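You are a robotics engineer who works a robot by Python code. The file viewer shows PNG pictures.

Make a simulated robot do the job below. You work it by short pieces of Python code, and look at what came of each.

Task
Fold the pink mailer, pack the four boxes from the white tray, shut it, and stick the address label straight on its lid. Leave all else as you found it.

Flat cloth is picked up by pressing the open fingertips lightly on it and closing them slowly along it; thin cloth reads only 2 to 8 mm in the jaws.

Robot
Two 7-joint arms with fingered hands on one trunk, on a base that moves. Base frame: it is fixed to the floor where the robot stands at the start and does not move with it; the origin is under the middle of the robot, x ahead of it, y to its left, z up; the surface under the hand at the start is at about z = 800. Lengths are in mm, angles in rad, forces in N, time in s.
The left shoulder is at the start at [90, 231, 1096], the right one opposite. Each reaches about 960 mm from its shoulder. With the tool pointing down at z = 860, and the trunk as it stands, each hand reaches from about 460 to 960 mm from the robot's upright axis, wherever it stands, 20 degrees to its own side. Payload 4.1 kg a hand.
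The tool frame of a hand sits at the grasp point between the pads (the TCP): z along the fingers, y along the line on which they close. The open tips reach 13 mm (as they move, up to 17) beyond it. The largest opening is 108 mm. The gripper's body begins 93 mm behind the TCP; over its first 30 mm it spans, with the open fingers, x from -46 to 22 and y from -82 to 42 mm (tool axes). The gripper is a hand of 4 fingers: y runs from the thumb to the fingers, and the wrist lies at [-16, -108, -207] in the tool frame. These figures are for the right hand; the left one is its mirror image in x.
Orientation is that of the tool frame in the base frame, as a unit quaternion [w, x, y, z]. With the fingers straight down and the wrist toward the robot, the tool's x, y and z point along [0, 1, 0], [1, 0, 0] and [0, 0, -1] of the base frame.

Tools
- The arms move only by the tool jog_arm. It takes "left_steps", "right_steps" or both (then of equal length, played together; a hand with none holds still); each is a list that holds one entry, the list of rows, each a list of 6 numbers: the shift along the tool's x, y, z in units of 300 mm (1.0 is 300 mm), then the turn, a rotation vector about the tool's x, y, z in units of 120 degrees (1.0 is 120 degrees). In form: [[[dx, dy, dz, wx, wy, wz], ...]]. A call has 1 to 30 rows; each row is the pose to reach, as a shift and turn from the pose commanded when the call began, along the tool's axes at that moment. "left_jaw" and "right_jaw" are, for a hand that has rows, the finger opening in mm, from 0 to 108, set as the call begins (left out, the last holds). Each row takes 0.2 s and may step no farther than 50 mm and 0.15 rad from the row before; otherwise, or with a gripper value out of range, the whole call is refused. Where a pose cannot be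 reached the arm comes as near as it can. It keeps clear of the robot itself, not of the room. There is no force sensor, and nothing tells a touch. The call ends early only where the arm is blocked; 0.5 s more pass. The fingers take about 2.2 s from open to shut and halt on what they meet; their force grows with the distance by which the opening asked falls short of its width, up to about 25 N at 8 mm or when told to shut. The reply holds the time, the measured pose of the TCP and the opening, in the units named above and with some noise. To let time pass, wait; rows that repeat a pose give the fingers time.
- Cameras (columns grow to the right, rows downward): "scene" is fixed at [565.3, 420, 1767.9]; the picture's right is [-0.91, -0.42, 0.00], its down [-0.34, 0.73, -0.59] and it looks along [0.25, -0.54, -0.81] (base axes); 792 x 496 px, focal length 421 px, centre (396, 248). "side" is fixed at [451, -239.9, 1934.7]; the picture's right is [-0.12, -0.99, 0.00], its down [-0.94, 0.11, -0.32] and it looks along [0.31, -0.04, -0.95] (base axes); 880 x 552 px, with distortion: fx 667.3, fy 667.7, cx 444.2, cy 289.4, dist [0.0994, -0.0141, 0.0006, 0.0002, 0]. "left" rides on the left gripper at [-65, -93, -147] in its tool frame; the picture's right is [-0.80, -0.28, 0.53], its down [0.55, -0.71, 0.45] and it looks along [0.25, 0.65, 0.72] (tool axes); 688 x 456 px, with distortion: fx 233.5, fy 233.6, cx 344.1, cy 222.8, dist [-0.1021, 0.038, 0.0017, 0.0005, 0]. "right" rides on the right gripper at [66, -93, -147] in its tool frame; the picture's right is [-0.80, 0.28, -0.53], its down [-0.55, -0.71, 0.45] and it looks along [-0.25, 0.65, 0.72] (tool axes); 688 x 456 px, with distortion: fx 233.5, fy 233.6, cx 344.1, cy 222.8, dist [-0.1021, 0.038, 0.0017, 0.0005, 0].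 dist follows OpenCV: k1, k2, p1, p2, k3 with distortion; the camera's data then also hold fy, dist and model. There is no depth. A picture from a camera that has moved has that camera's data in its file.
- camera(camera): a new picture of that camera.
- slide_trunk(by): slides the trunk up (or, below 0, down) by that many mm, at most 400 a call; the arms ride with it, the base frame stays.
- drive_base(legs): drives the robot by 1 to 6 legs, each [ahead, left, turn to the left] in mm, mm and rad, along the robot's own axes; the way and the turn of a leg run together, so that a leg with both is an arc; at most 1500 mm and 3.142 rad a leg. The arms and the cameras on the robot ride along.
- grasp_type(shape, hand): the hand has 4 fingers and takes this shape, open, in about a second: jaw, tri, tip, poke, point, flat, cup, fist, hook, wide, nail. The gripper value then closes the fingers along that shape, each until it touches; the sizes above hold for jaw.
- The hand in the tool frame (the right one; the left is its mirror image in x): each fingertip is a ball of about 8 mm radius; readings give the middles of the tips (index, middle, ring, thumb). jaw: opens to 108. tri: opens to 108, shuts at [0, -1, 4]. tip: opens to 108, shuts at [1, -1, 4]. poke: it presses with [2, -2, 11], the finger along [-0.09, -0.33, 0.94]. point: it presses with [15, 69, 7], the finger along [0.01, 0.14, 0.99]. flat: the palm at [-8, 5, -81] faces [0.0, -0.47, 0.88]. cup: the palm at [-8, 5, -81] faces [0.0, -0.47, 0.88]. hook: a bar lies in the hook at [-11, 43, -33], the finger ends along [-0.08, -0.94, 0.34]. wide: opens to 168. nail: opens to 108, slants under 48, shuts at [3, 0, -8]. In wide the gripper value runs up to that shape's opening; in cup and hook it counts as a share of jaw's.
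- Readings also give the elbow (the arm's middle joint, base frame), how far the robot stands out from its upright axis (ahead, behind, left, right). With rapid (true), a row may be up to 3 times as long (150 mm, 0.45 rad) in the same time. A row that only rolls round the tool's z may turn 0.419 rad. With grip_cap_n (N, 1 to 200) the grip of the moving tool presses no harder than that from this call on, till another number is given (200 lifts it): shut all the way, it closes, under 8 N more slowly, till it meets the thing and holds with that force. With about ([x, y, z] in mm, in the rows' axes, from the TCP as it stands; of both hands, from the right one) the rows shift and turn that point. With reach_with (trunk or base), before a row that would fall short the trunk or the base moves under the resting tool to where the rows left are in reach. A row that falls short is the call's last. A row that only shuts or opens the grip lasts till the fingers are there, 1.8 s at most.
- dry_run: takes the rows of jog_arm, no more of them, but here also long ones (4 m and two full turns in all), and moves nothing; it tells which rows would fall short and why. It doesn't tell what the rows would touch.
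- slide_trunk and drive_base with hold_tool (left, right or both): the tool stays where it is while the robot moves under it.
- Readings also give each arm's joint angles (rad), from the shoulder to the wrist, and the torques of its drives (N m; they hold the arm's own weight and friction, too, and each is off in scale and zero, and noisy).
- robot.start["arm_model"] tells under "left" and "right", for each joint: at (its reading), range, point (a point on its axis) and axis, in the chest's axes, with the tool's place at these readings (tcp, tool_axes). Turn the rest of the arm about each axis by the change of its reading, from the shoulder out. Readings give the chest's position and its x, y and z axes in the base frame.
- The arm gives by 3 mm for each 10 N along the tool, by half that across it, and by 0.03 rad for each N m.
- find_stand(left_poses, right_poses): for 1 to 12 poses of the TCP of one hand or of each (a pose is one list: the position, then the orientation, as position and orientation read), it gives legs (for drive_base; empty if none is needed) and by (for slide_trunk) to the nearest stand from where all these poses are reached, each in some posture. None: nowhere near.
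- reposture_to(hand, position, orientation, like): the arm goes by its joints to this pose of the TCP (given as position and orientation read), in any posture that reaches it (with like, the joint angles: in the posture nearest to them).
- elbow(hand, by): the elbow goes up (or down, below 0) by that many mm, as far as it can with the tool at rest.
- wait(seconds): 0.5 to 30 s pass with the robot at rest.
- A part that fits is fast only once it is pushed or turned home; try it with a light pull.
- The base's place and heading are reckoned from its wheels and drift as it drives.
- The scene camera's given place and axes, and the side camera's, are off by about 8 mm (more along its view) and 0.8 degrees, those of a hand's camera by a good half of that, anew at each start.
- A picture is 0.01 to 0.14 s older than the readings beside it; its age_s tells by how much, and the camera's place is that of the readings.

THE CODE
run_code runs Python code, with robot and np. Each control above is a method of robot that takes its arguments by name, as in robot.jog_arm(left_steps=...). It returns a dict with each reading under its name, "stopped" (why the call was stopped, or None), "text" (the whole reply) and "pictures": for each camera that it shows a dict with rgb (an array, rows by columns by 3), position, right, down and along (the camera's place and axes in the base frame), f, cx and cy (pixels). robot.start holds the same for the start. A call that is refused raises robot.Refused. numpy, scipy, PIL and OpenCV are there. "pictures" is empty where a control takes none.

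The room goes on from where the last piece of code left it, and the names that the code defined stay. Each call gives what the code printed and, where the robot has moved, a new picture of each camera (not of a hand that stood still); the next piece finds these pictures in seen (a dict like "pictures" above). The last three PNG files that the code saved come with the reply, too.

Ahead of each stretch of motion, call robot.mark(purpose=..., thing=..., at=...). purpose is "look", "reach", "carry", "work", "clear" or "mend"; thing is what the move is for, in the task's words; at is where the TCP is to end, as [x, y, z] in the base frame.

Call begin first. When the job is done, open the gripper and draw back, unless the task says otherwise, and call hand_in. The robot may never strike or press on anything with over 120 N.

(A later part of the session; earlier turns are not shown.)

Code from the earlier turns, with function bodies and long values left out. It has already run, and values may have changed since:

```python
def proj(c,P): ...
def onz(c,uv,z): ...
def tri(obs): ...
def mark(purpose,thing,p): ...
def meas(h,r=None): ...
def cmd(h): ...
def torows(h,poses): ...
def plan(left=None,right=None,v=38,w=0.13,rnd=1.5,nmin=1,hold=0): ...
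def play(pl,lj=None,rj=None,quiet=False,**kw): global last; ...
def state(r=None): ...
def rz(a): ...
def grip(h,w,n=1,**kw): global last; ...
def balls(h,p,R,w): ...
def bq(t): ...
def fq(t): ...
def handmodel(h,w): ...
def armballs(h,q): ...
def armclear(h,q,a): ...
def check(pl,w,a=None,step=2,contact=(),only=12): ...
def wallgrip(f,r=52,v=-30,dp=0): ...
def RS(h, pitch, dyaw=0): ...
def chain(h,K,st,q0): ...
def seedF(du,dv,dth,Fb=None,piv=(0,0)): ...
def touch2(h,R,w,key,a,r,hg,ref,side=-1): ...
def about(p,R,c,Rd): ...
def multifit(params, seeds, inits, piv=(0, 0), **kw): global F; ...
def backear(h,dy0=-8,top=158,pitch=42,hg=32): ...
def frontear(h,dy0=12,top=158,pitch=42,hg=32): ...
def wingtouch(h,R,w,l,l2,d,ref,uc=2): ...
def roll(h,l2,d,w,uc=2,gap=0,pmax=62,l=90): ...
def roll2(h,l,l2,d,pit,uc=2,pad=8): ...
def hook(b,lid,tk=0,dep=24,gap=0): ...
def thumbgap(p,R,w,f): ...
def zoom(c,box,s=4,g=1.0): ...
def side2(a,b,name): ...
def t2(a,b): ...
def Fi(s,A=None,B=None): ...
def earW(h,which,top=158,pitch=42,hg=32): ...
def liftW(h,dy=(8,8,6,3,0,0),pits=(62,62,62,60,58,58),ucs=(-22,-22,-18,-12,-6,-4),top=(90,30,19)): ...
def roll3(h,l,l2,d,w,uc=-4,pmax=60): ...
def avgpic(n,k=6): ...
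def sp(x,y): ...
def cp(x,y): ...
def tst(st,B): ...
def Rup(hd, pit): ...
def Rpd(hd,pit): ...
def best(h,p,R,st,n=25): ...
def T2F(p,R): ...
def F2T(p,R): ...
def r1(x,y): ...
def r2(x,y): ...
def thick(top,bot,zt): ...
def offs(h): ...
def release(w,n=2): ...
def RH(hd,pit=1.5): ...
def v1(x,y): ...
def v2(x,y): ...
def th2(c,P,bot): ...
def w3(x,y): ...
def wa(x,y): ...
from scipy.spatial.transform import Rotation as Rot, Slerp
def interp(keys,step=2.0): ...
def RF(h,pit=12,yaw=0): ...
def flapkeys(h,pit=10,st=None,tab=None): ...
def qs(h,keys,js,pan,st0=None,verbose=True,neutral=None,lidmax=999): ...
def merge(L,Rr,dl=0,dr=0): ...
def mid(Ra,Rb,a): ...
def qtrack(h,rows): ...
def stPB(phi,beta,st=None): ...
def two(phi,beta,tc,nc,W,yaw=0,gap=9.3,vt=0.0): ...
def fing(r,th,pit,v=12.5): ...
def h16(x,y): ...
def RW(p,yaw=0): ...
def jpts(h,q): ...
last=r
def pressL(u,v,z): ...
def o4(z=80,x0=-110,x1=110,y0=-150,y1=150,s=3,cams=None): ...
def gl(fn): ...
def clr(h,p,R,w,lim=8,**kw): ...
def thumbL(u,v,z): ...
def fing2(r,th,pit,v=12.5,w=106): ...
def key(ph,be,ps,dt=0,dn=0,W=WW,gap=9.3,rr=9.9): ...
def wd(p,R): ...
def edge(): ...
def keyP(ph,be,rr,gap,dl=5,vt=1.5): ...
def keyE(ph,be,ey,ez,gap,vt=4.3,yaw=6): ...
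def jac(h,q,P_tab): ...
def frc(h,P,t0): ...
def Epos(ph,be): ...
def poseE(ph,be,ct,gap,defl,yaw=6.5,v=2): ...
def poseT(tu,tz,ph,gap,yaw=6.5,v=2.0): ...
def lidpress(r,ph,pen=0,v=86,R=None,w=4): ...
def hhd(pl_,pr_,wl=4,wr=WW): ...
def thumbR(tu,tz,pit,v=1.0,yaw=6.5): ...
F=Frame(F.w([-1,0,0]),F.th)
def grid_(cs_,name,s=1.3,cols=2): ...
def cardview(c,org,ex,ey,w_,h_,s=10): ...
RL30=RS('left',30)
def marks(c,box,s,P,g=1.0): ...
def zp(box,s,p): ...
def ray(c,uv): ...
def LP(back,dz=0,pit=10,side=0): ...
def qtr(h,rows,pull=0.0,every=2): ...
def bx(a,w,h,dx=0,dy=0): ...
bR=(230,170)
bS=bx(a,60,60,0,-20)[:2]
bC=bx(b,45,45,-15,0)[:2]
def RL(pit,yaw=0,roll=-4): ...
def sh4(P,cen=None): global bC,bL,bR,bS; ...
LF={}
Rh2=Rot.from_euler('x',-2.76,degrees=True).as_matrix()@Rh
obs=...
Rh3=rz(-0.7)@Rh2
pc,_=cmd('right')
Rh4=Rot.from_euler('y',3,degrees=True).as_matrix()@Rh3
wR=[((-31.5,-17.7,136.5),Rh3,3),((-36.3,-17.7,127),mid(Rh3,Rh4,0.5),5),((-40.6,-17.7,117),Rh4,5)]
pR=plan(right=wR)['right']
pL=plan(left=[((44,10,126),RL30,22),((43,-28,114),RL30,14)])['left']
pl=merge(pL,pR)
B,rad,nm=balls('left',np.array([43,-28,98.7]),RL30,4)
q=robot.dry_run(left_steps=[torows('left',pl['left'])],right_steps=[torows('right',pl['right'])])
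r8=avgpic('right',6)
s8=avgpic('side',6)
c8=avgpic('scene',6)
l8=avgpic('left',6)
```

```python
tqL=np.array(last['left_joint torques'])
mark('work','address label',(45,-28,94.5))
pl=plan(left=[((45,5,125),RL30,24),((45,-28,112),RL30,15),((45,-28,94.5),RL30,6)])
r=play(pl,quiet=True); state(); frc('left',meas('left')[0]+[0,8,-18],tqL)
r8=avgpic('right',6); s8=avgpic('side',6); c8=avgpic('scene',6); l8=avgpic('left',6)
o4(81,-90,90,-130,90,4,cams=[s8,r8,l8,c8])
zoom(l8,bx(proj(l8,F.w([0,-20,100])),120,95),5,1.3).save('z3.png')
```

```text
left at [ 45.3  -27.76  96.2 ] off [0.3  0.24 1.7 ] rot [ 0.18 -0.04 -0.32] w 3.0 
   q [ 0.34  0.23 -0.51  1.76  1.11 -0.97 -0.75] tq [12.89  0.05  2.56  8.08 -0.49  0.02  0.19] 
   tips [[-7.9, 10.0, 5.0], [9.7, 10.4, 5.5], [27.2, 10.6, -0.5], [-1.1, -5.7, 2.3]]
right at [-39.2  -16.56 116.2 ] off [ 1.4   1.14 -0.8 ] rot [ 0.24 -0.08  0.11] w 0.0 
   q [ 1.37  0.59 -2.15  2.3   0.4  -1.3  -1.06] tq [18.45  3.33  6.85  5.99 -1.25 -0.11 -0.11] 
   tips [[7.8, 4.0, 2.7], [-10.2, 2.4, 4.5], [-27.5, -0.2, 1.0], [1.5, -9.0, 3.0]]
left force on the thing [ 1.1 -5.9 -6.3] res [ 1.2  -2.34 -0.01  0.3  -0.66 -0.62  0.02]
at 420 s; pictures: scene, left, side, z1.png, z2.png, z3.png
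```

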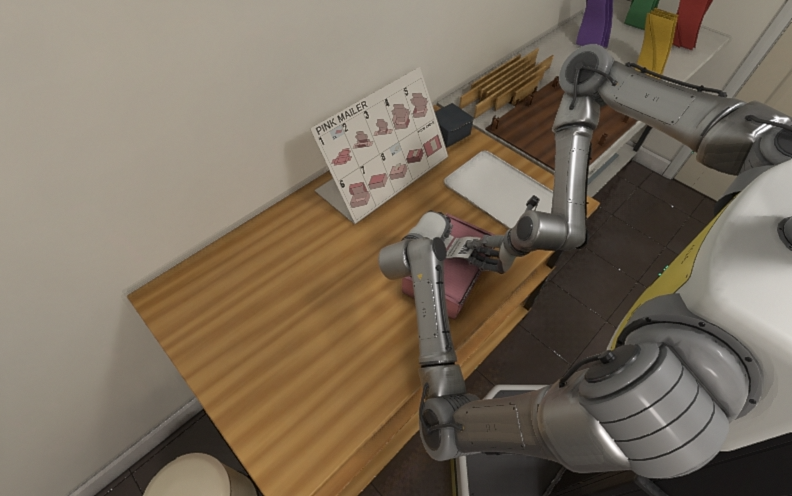

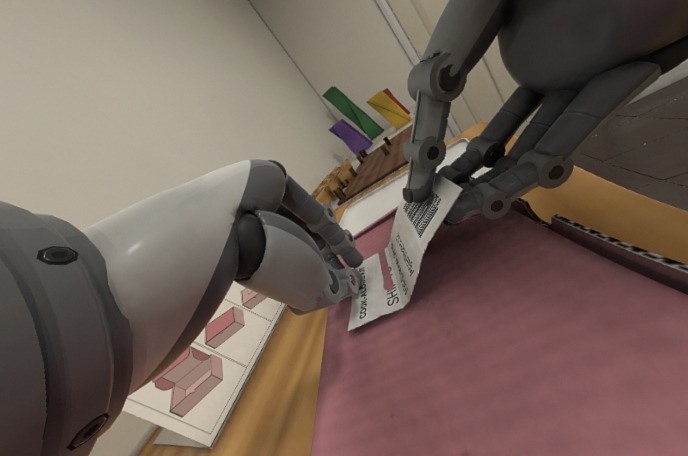

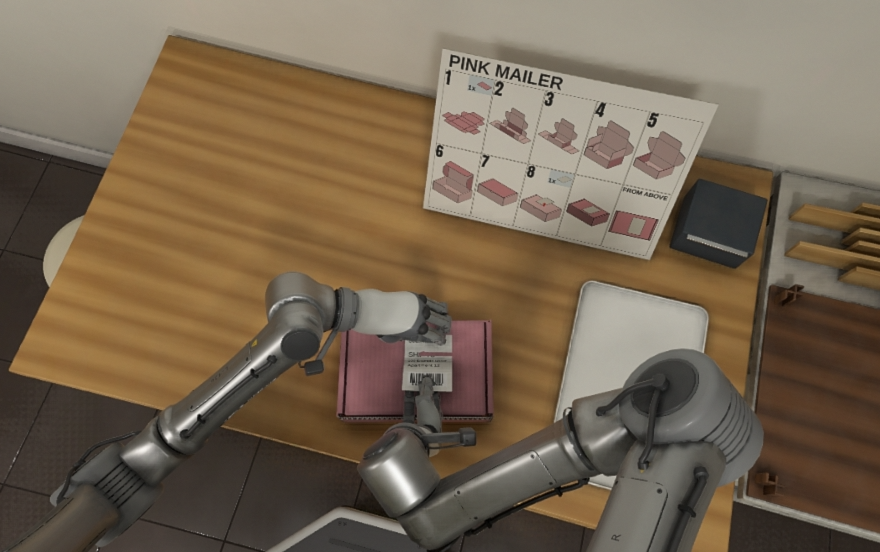

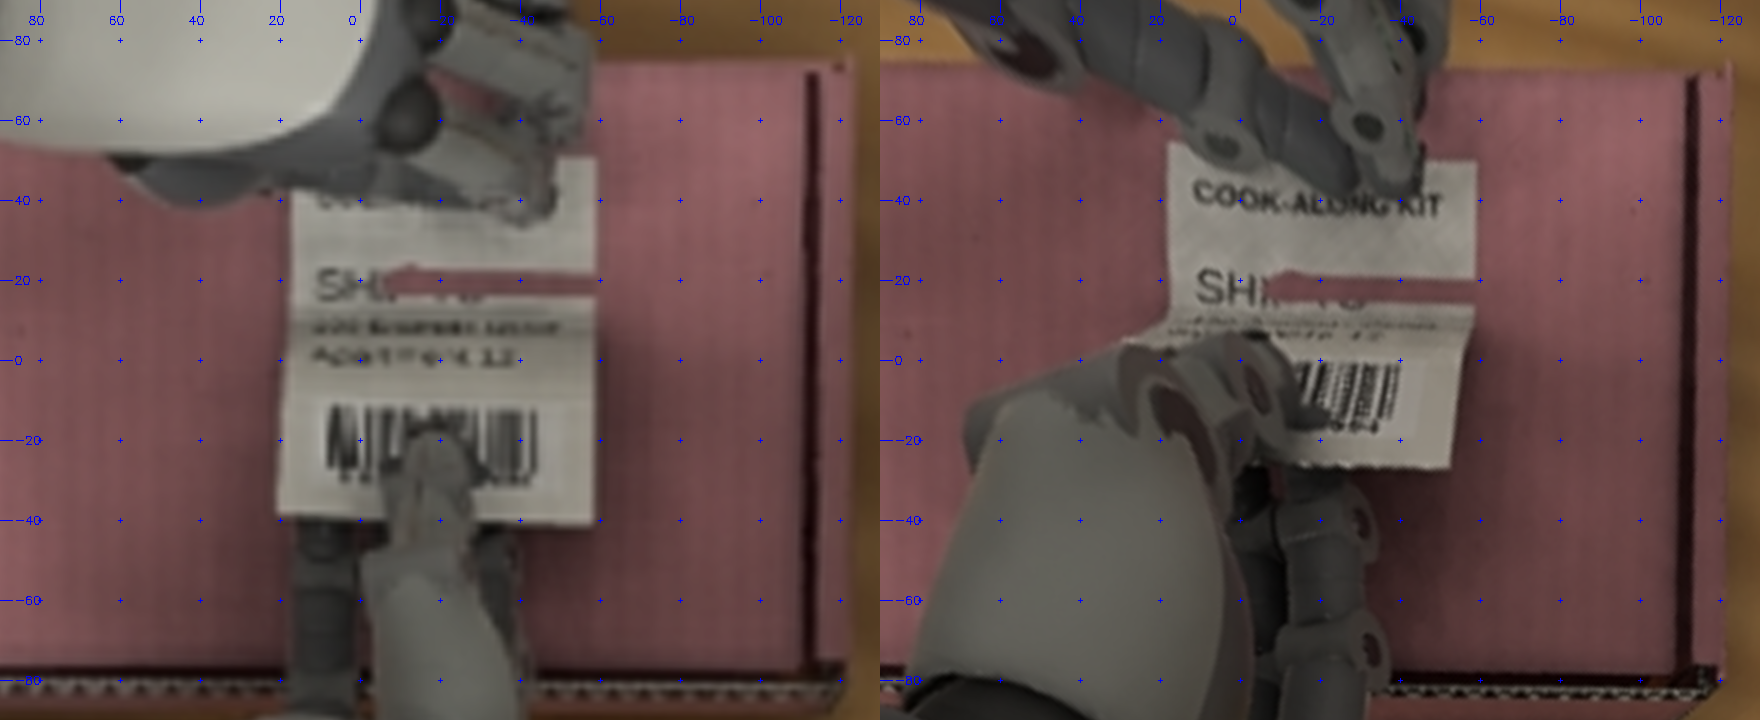

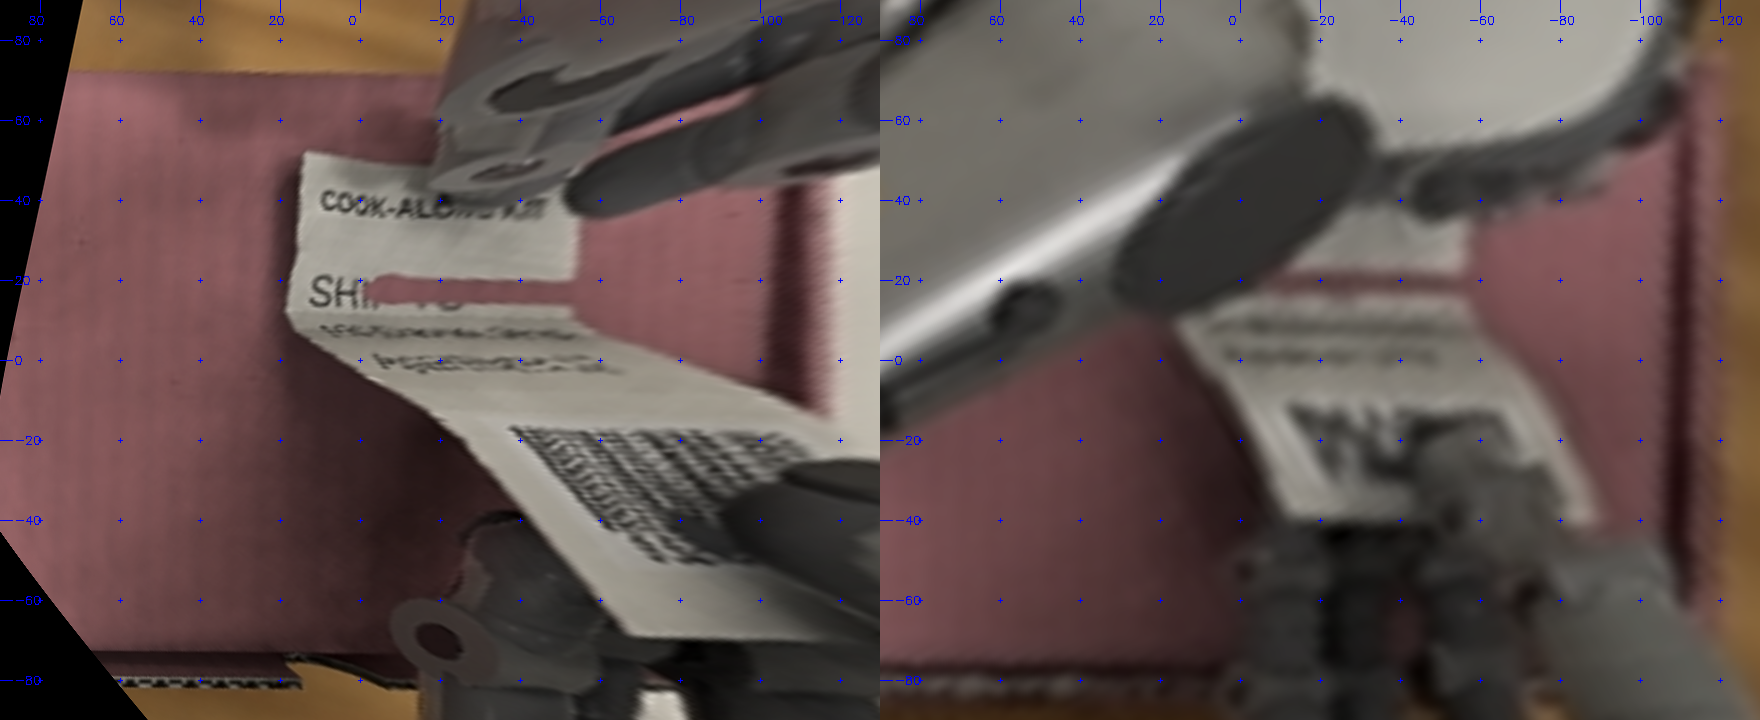

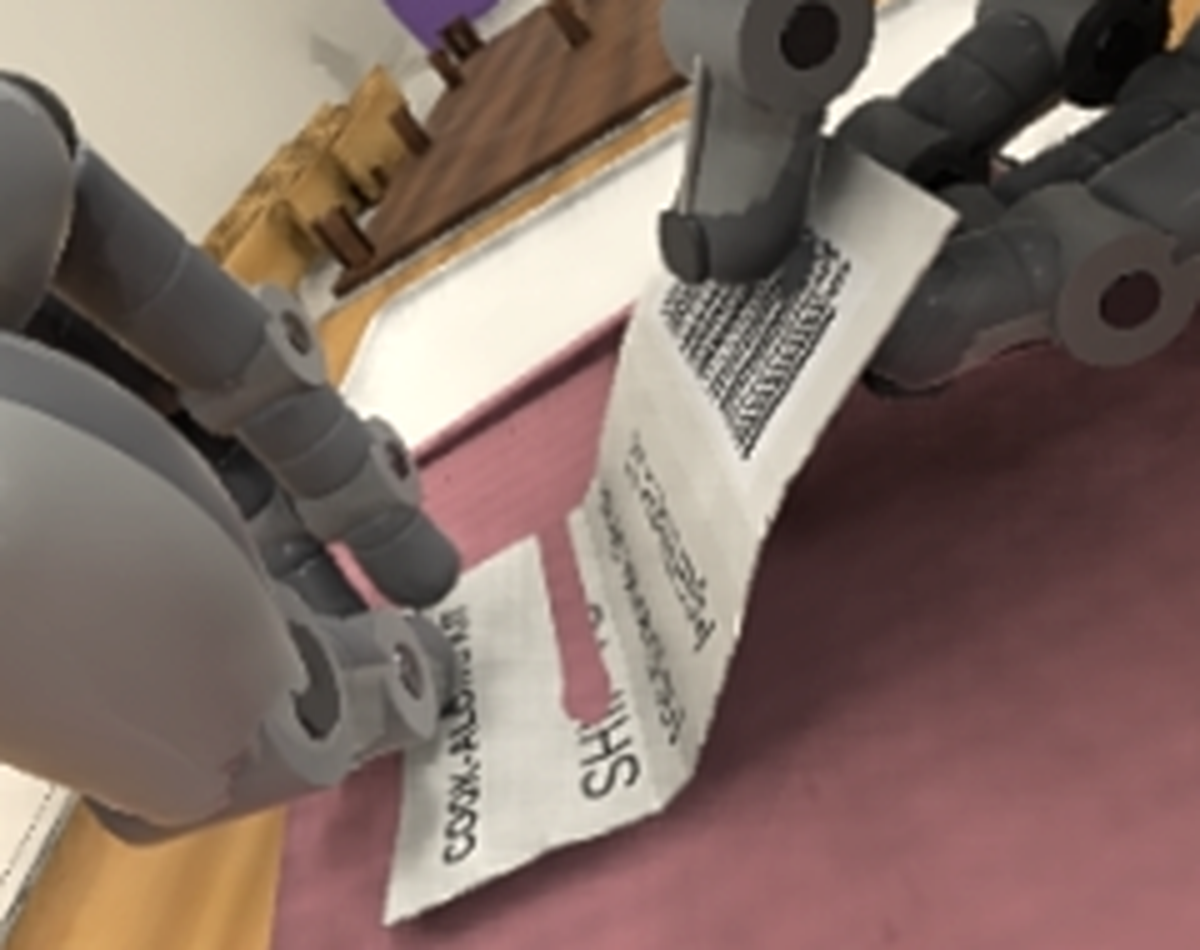

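```python
pw=[((-68,-17.7,115.5),Rh4,8),((-100,-17.7,122),Rh4,14)]
for p,R,_ in pw: print(clr('right',p,R,14,lim=12))
mark('clear','address label',pw[-1][0])
grip('right',14,n=1)
r=play(plan(right=pw),quiet=True); state()
r8=avgpic('right',6); s8=avgpic('side',6); c8=avgpic('scene',6); l8=avgpic('left',6)
o4(81,-90,90,-130,90,4,cams=[s8,r8,l8,c8])
zoom(l8,bx(proj(l8,F.w([0,-20,100])),120,95),5,1.3).save('z3.png')
```

```text
['mid3-f 9o', 'mid3-lid 10o', 'mid3-tuck 10o']
[]
left at [ 43.45 -28.35  98.9 ] off [-1.55 -0.35  4.4 ] rot [ 0.06 -0.01 -0.21] w 2.8 
   q [ 0.34  0.23 -0.51  1.77  1.11 -0.97 -0.74] tq [10.46  2.89  2.25  5.07 -1.25 -0.62  0.  ] 
   tips [[-7.9, 10.0, 5.0], [9.7, 10.4, 5.5], [27.2, 10.6, -0.5], [-0.5, -10.1, 2.8]]
right at [-98.5  -18.46 123.4 ] off [ 1.5  -0.76  1.4 ] rot [ 0.24 -0.08  0.11] w 13.5 
   q [ 1.31  0.59 -2.2   2.44  0.3  -1.45 -0.98] tq [16.02  2.98  5.37  6.   -1.08 -0.3  -0.02] 
   tips [[9.6, 14.2, 4.0], [-10.5, 15.3, 3.6], [-26.6, 15.2, 0.3], [-0.3, -15.8, 3.8]]
at 424 s; pictures: scene, right, side, z1.png, z2.png, z3.png
```

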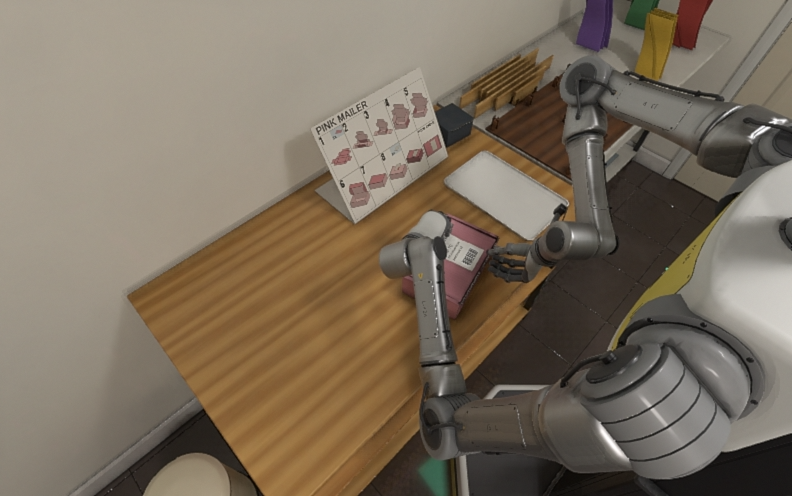

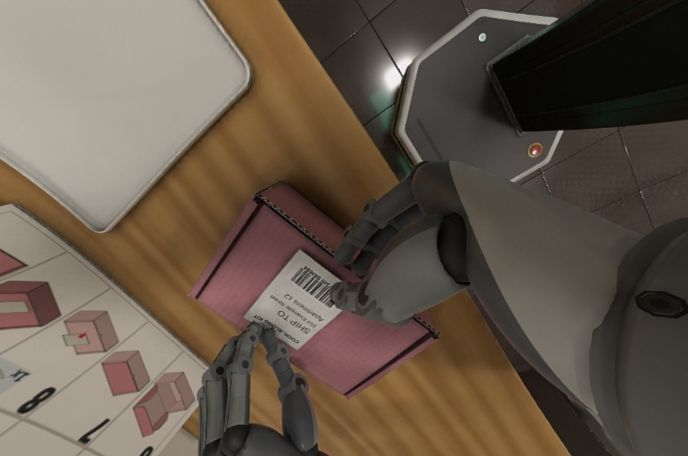

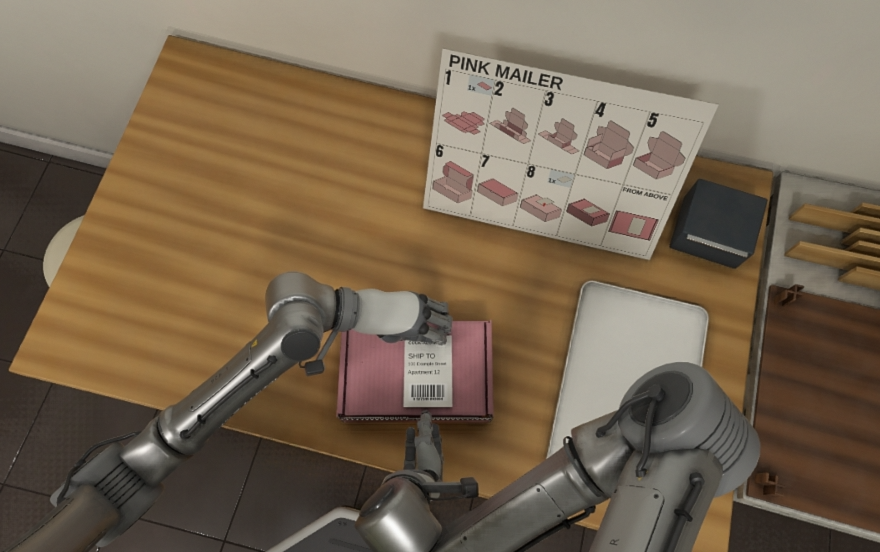

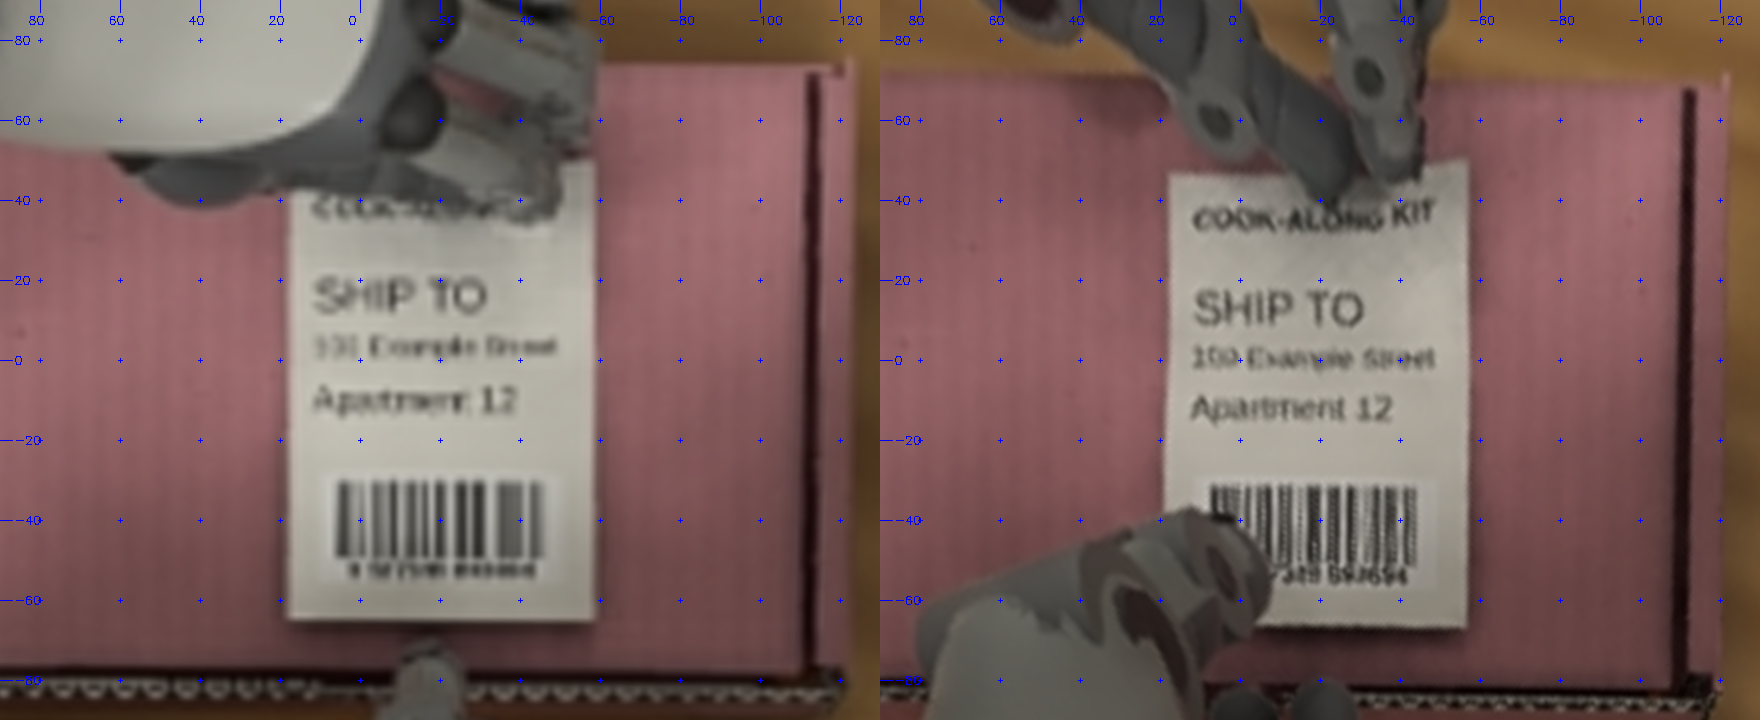

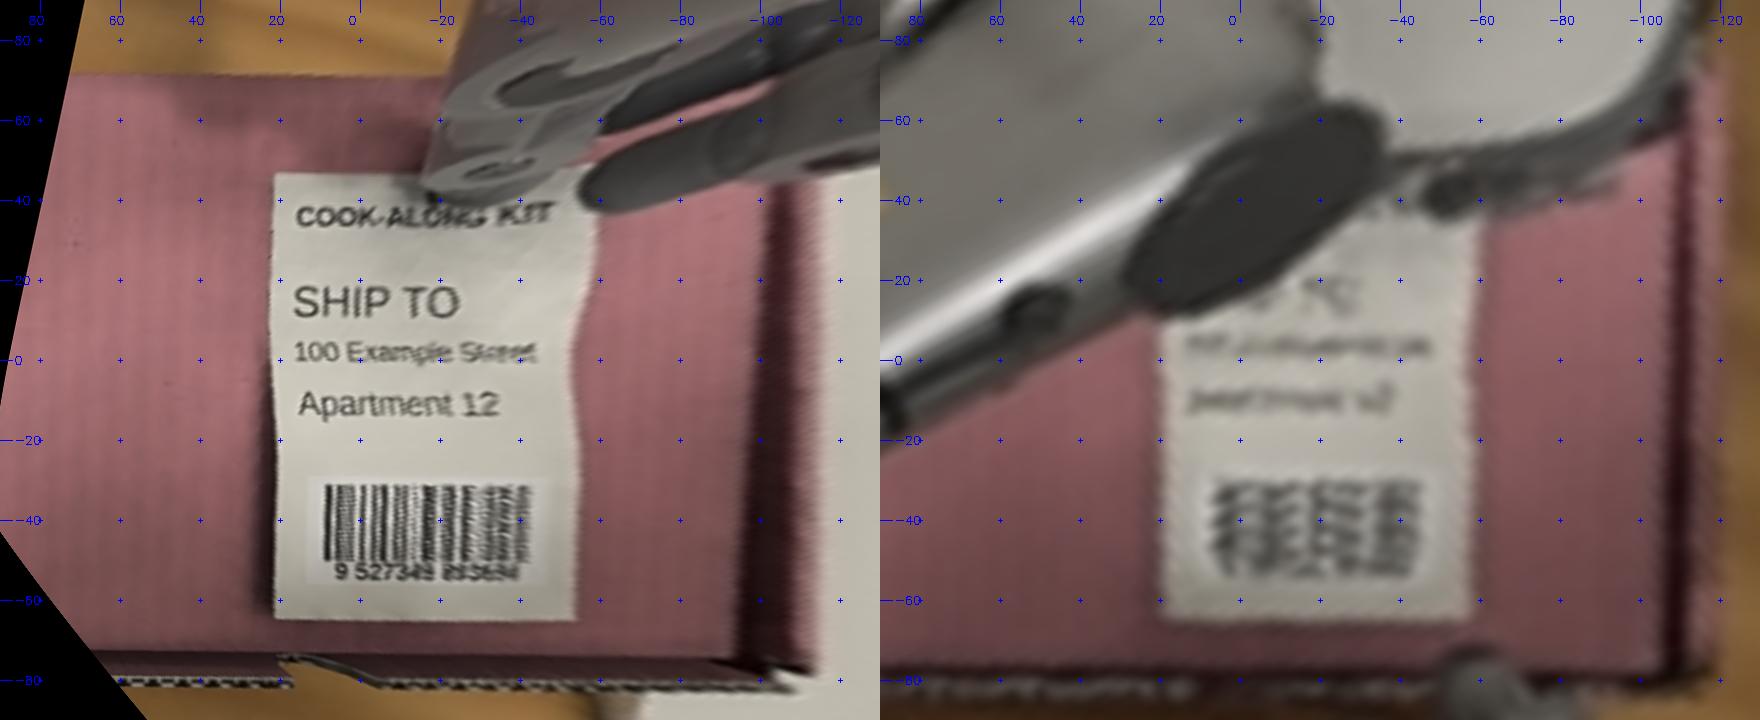

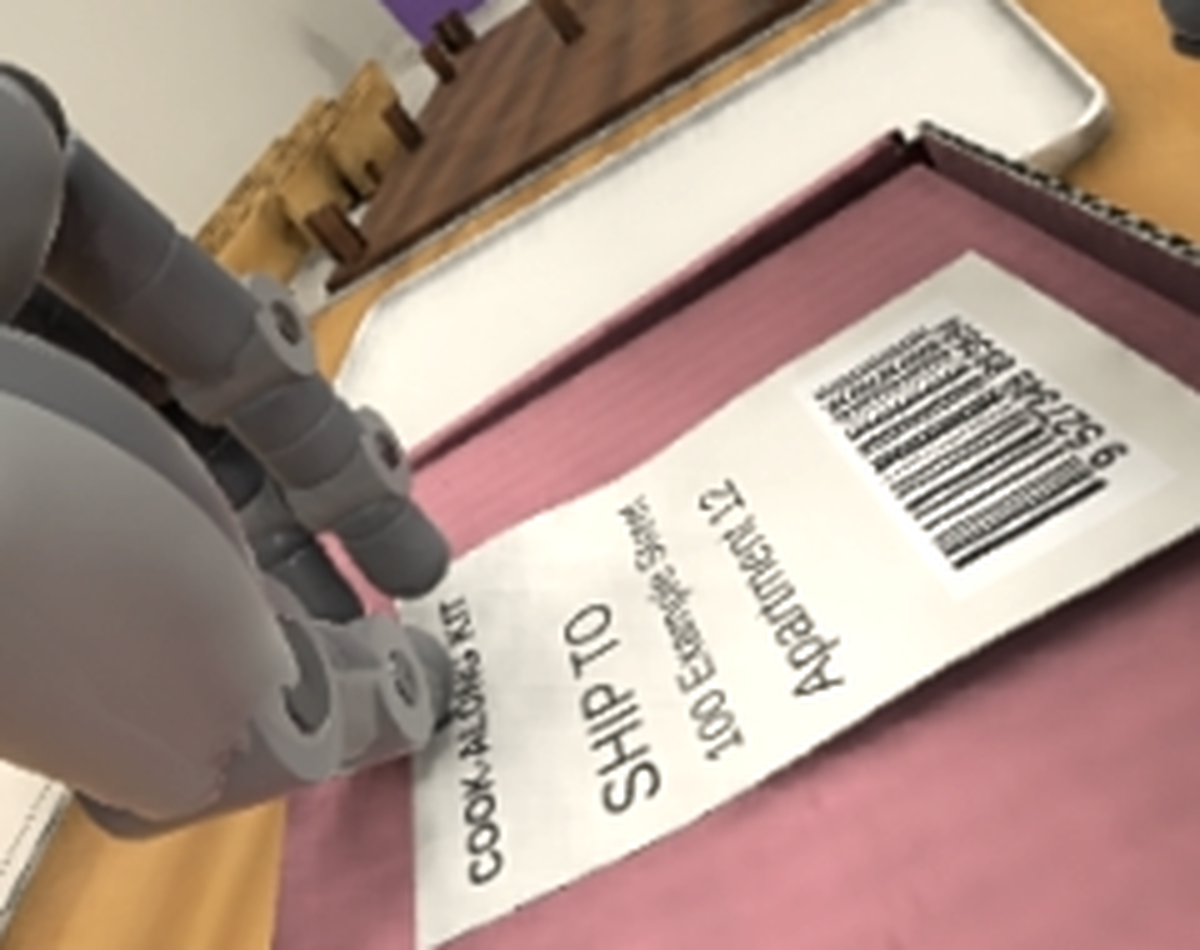

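```python
def TH(u,v,dz=0): return np.array([u+1.0,v-7.8,93.6+0.033*u+dz])
mark('work','address label',TH(14,-20.2))
r=play(plan(left=[(TH(14,-20.2),RL30,9)]),quiet=True); state()
r8=avgpic('right',6); s8=avgpic('side',6); c8=avgpic('scene',6); l8=avgpic('left',6)
o4(80,-90,90,-130,90,4,cams=[s8,r8,l8,c8])
zoom(l8,bx(proj(l8,F.w([-10,-20,90])),130,105),5,1.3).save('z3.png')
```

```text
left at [ 16.77 -27.85  98.1 ] off [1.77 0.15 4.04] rot [ 0.09 -0.48 -0.2 ] w 4.3 
   q [ 0.28  0.23 -0.54  1.85  1.04 -0.97 -0.7 ] tq [ 7.92  0.24 -0.45  5.7   0.26 -1.43  0.29] 
   tips [[-7.9, 10.0, 5.0], [9.7, 10.4, 5.5], [27.2, 10.6, -0.5], [0.2, -11.3, 2.8]]
right at [-98.47 -15.64 123.  ] off [1.53 2.06 1.  ] rot [ 0.24 -0.08  0.11] w 13.5 
   q [ 1.31  0.59 -2.2   2.44  0.3  -1.45 -0.98] tq [16.72  4.05  5.63  6.16 -1.17 -0.22 -0.06] 
   tips [[9.6, 14.2, 4.0], [-10.5, 15.3, 3.6], [-26.6, 15.2, 0.3], [-0.3, -15.8, 3.8]]
at 425 s; pictures: scene, left, side, z1.png, z2.png, z3.png
```

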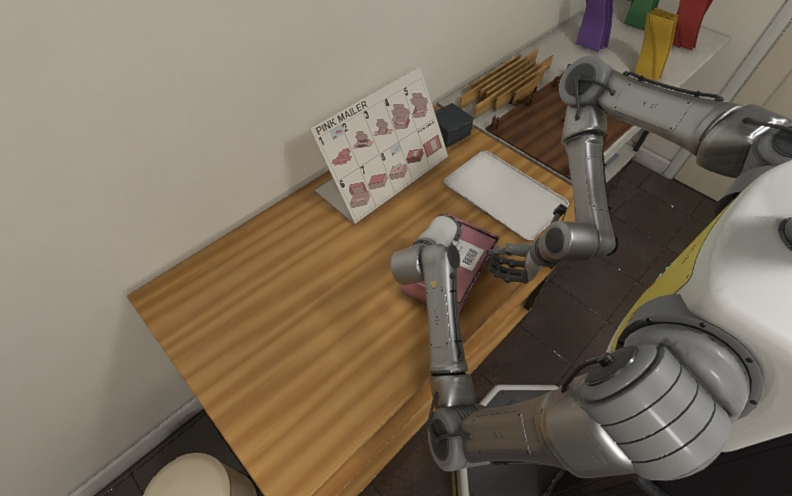

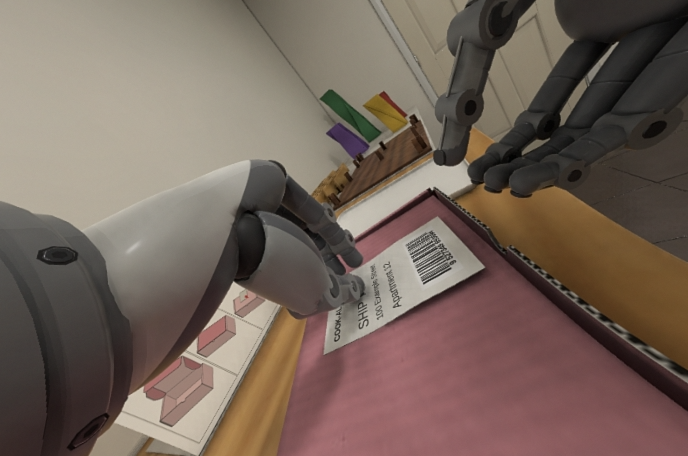

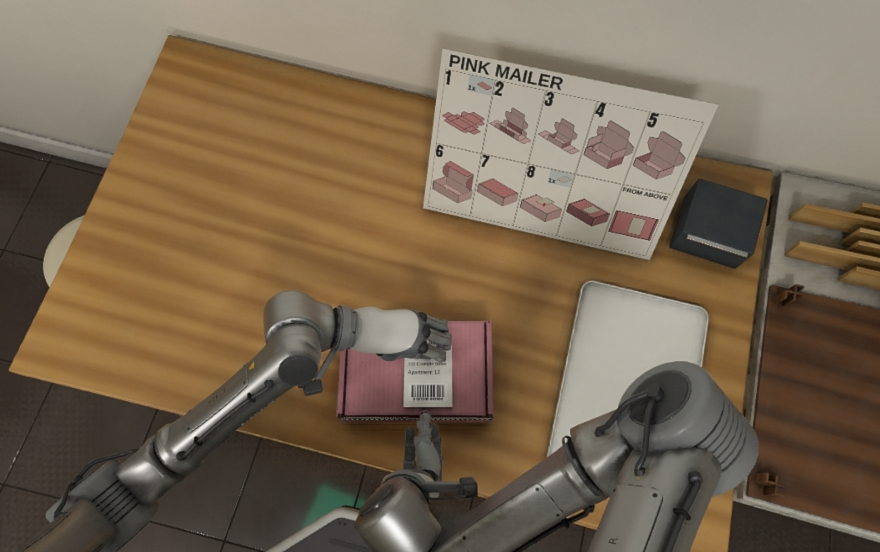

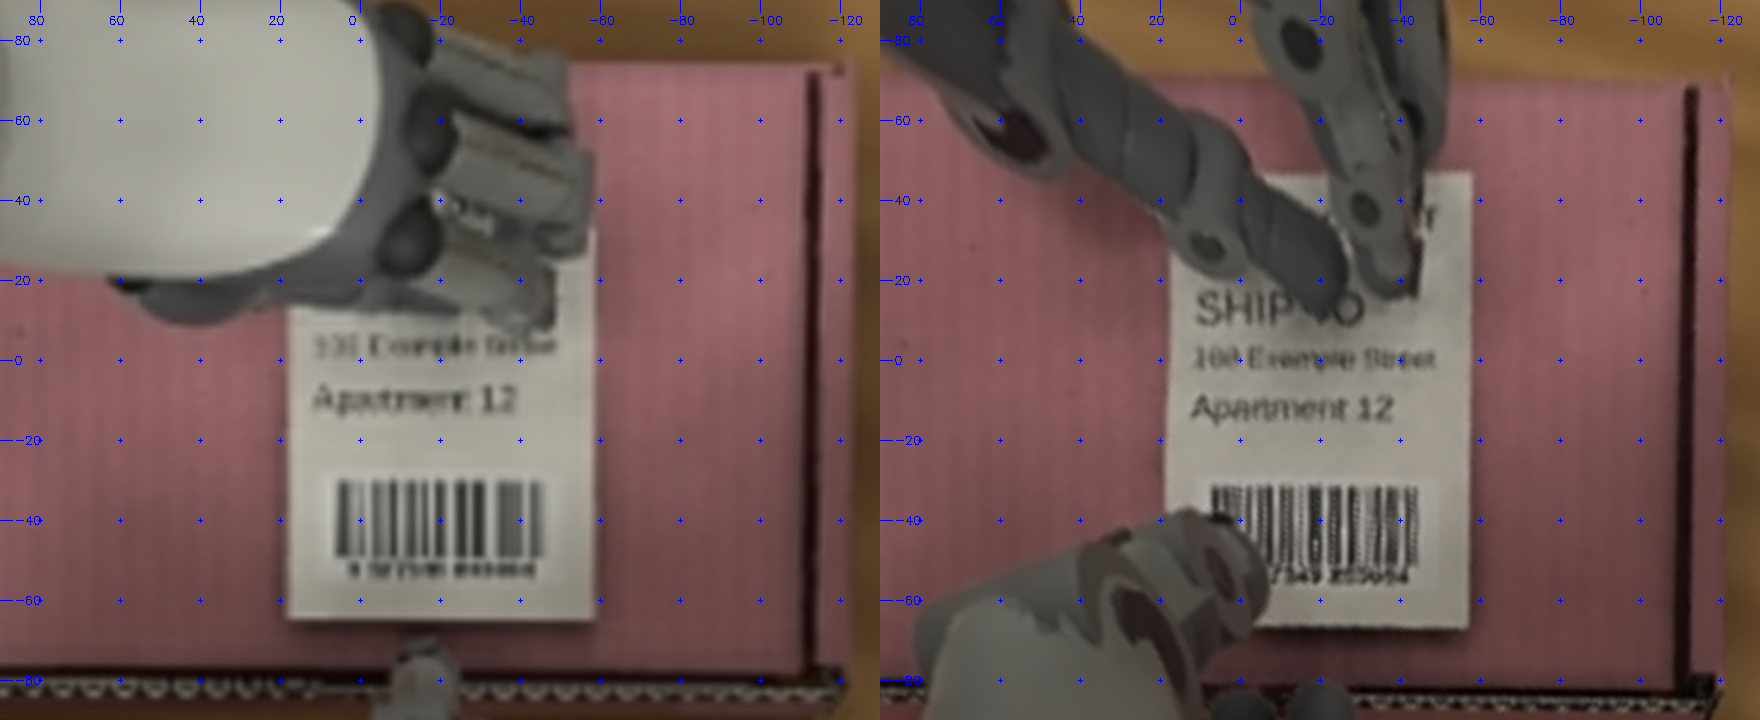

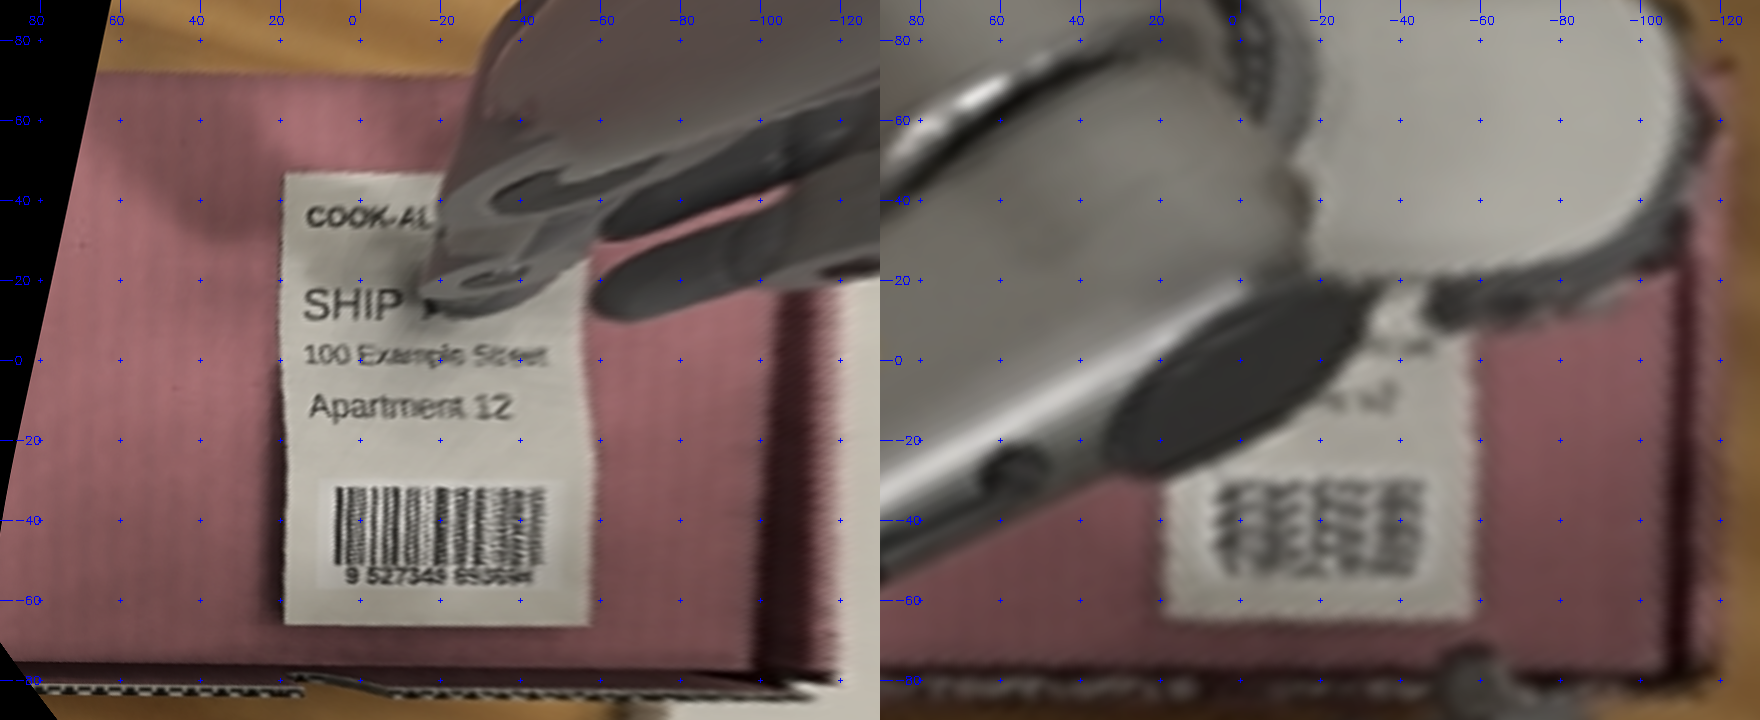

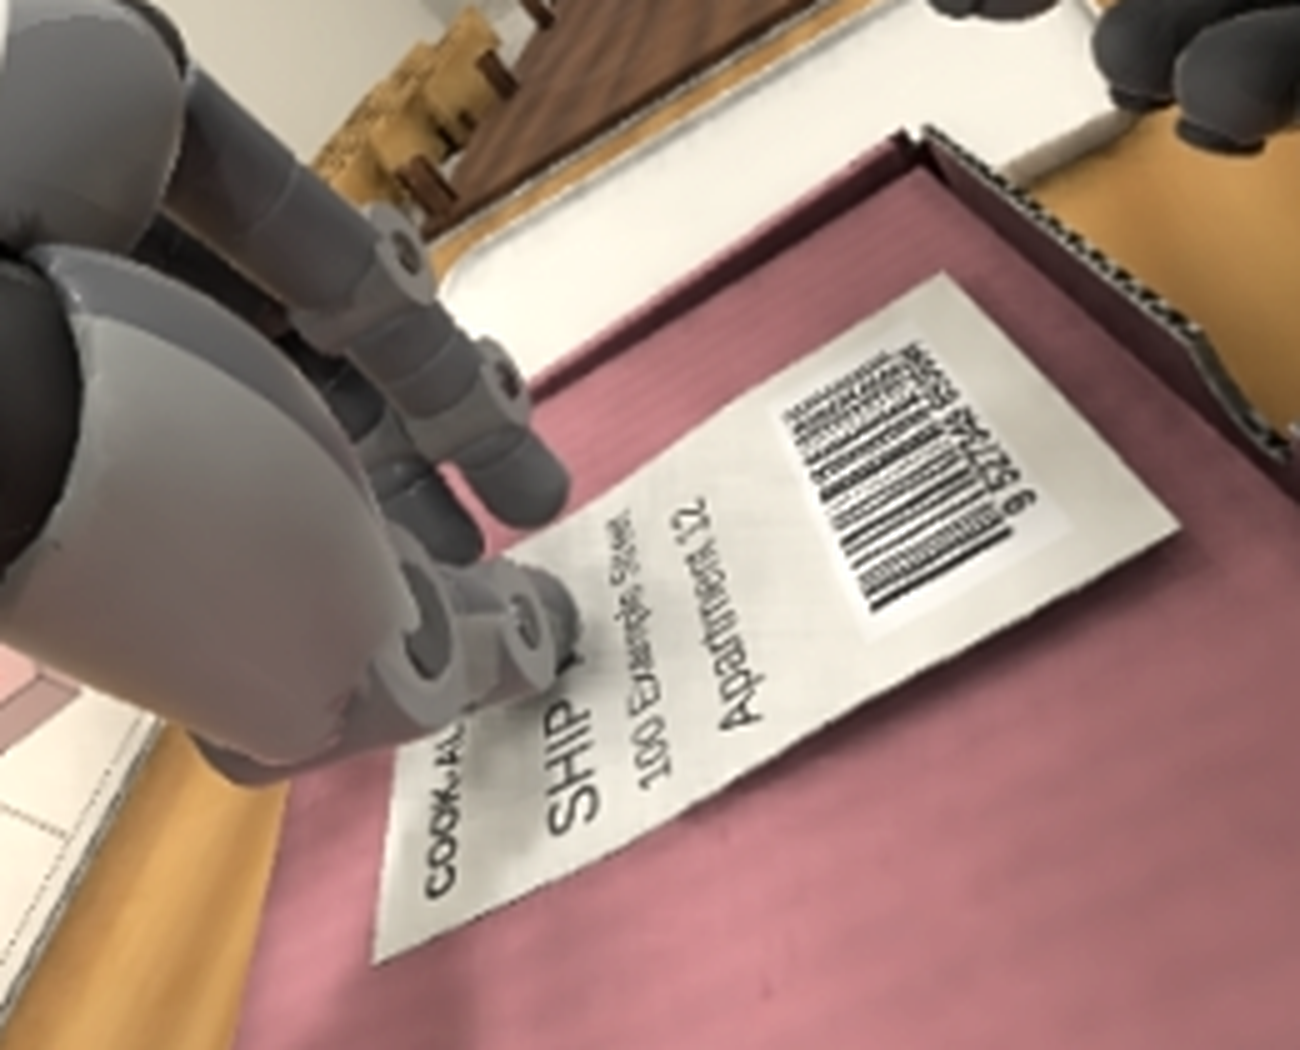

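```python
path=[(-57,-20.2),(-57,10),(41,10),(41,-50.5),(-57,-50.5),(-57,-30)]
pL=plan(left=[(TH(u,v),RL30,16) for u,v in path],rnd=0.8)['left']
Rend=Rup(-15,20)
pR=plan(right=[((-105,-100,140),mid(Rh4,Rend,0.35),26),((-70,-260,185),Rend,32)],rnd=2)['right']
pl=merge(pL,pR); print(len(pL),len(pR))
for i in range(0,len(pR),1): print(i,hhd(pl['left'][i],pl['right'][i],4,min(108,14+10*(i+1))),clr('right',*pl['right'][i],min(108,14+10*(i+1)),lim=15))
for i in range(0,len(pL),3): print(i,pL[i][0].round(0),[c for c in clr('left',pL[i][0]+[0,0,4],RL30,4,lim=6) if 'thT-lid' not in c])
qtr('right',pR,pull=0.002,every=3)
q=robot.dry_run(left_steps=[torows('left',pl['left'][:30])],right_steps=[torows('right',pl['right'][:30])]); print(q['text'])
```

```text
25 11
0 (64.6, 'idx1', 'thT') []
1 (46.3, 'idx1', 'thT') []
2 (37.5, 'idx1', 'thT') []
3 (43.6, 'idx1', 'thT') []
4 (56.6, 'idx2', 'ringT') []
5 (87.3, 'idx2', 'ringT') []
6 (124.0, 'idx2', 'ringT') []
7 (153.6, 'idx2', 'ringT') []
8 (182.5, 'idx2', 'ringT') []
9 (205.0, 'idx2', 'ringT') []
10 (216.1, 'idx2', 'ringT') []
0 [  6. -28.  94.] []
3 [-41. -28.  92.] []
6 [-53.   1.  92.] []
9 [-7.  2. 93.] []
12 [39.  1. 95.] []
15 [ 42. -42.  95.] []
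18 [ 11. -58.  94.] []
21 [-36. -58.  92.] []
24 [-56. -38.  92.] []
right 0 [-100.  -24.  123.] [ 1.24  0.63 -2.15  2.44  0.29 -1.48 -1.05] 0.17 0.0
right 3 [-104.  -90.  138.] [ 1.04  0.89 -2.    2.49  0.16 -1.48 -1.23] 0.12 0.0
right 6 [ -89. -174.  161.] [ 0.92  1.15 -1.82  2.49  0.13 -1.32 -1.35] 0.12 0.0
right 9 [ -72. -253.  183.] [ 0.85  1.35 -1.66  2.44  0.18 -1.13 -1.4 ] 0.17 0.0
right 10 [ -70. -260.  185.] [ 0.83  1.36 -1.63  2.43  0.19 -1.12 -1.41] 0.18 0.0
every row is in reach
left fingertips at the last pose, as now bent (base frame): [[618.0, -250.0, 891.0], [635.0, -252.0, 891.0], [652.0, -252.0, 896.0], [628.0, -231.0, 882.0]]
right fingertips at the last pose, as now bent (base frame): [[588.0, -467.0, 971.0], [595.0, -449.0, 970.0], [597.0, -432.0, 971.0], [600.0, -462.0, 999.0]]
at 425 s; pictures: scene, side
```

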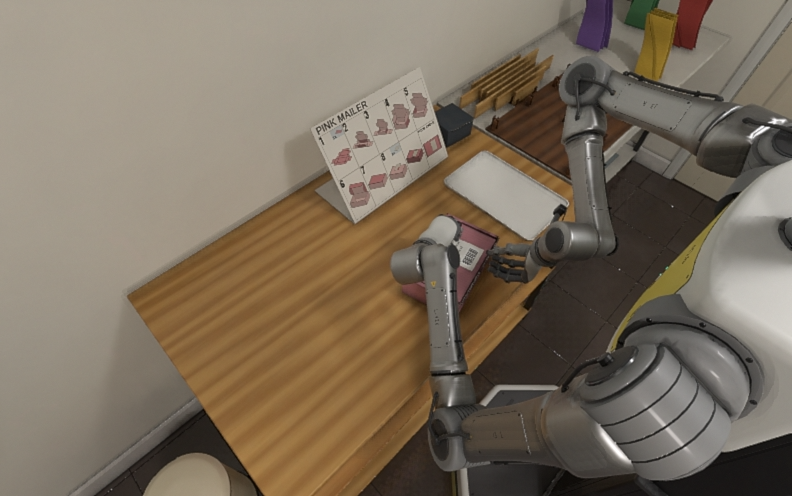

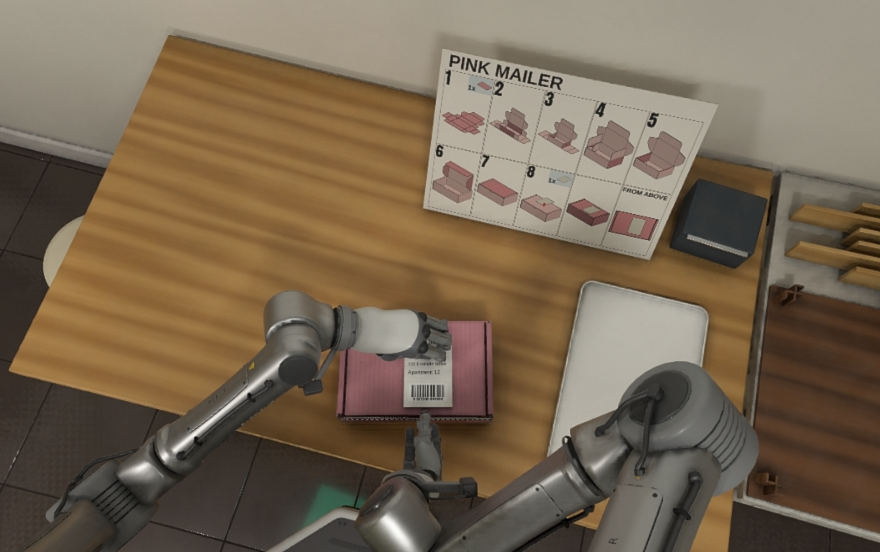

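```python
def rub(start,path,step=14):
    out=[]; a=np.array(start,float)
    for b in path:
        b=np.array(b,float); n=int(np.ceil(np.linalg.norm(b-a)/step))
        out+=[(TH(*(a+(b-a)*(k+1)/n)),RL30) for k in range(n)]; a=b
    return out
pL=rub((14,-20.2),[(-58,-20.2),(-58,10.5),(41,10.5)])
mark('work','address label',pL[-1][0])
r=play(merge(pL,pR),rj=108,quiet=True); state()
r8=avgpic('right',6); s8=avgpic('side',6); c8=avgpic('scene',6); l8=avgpic('left',6)
o4(78,-90,90,-130,90,4,cams=[s8,r8,l8,c8])
zoom(l8,bx(proj(l8,F.w([-10,-20,90])),130,105),5,1.3).save('z3.png')
```

```text
left at [41.51  1.71 94.2 ] off [-0.49 -0.99 -0.75] rot [ 0.29 -0.14 -0.29] w 3.9 
   q [ 0.32  0.33 -0.54  1.82  1.18 -0.92 -0.74] tq [13.99  1.19  4.39 10.56 -0.07  0.73  0.26] 
   tips [[-7.9, 10.0, 5.0], [9.7, 10.4, 5.5], [27.2, 10.6, -0.5], [0.6, -13.7, 3.8]]
right at [ -66.63 -258.29  183.6 ] off [ 3.37  1.71 -1.4 ] rot [ 0.27  0.06 -0.1 ] w 104.8 
   q [ 1.31  1.32 -2.22  2.41  0.05 -1.01 -1.08] tq [13.57  5.63  5.66  5.22 -1.09 -0.3  -0.02] 
   tips [[9.1, 61.4, 4.1], [-9.0, 61.5, 3.7], [-26.7, 62.3, -0.1], [-7.2, -60.1, 2.0]]
at 430 s; pictures: scene, right, left, side, z1.png, z2.png, z3.png
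```

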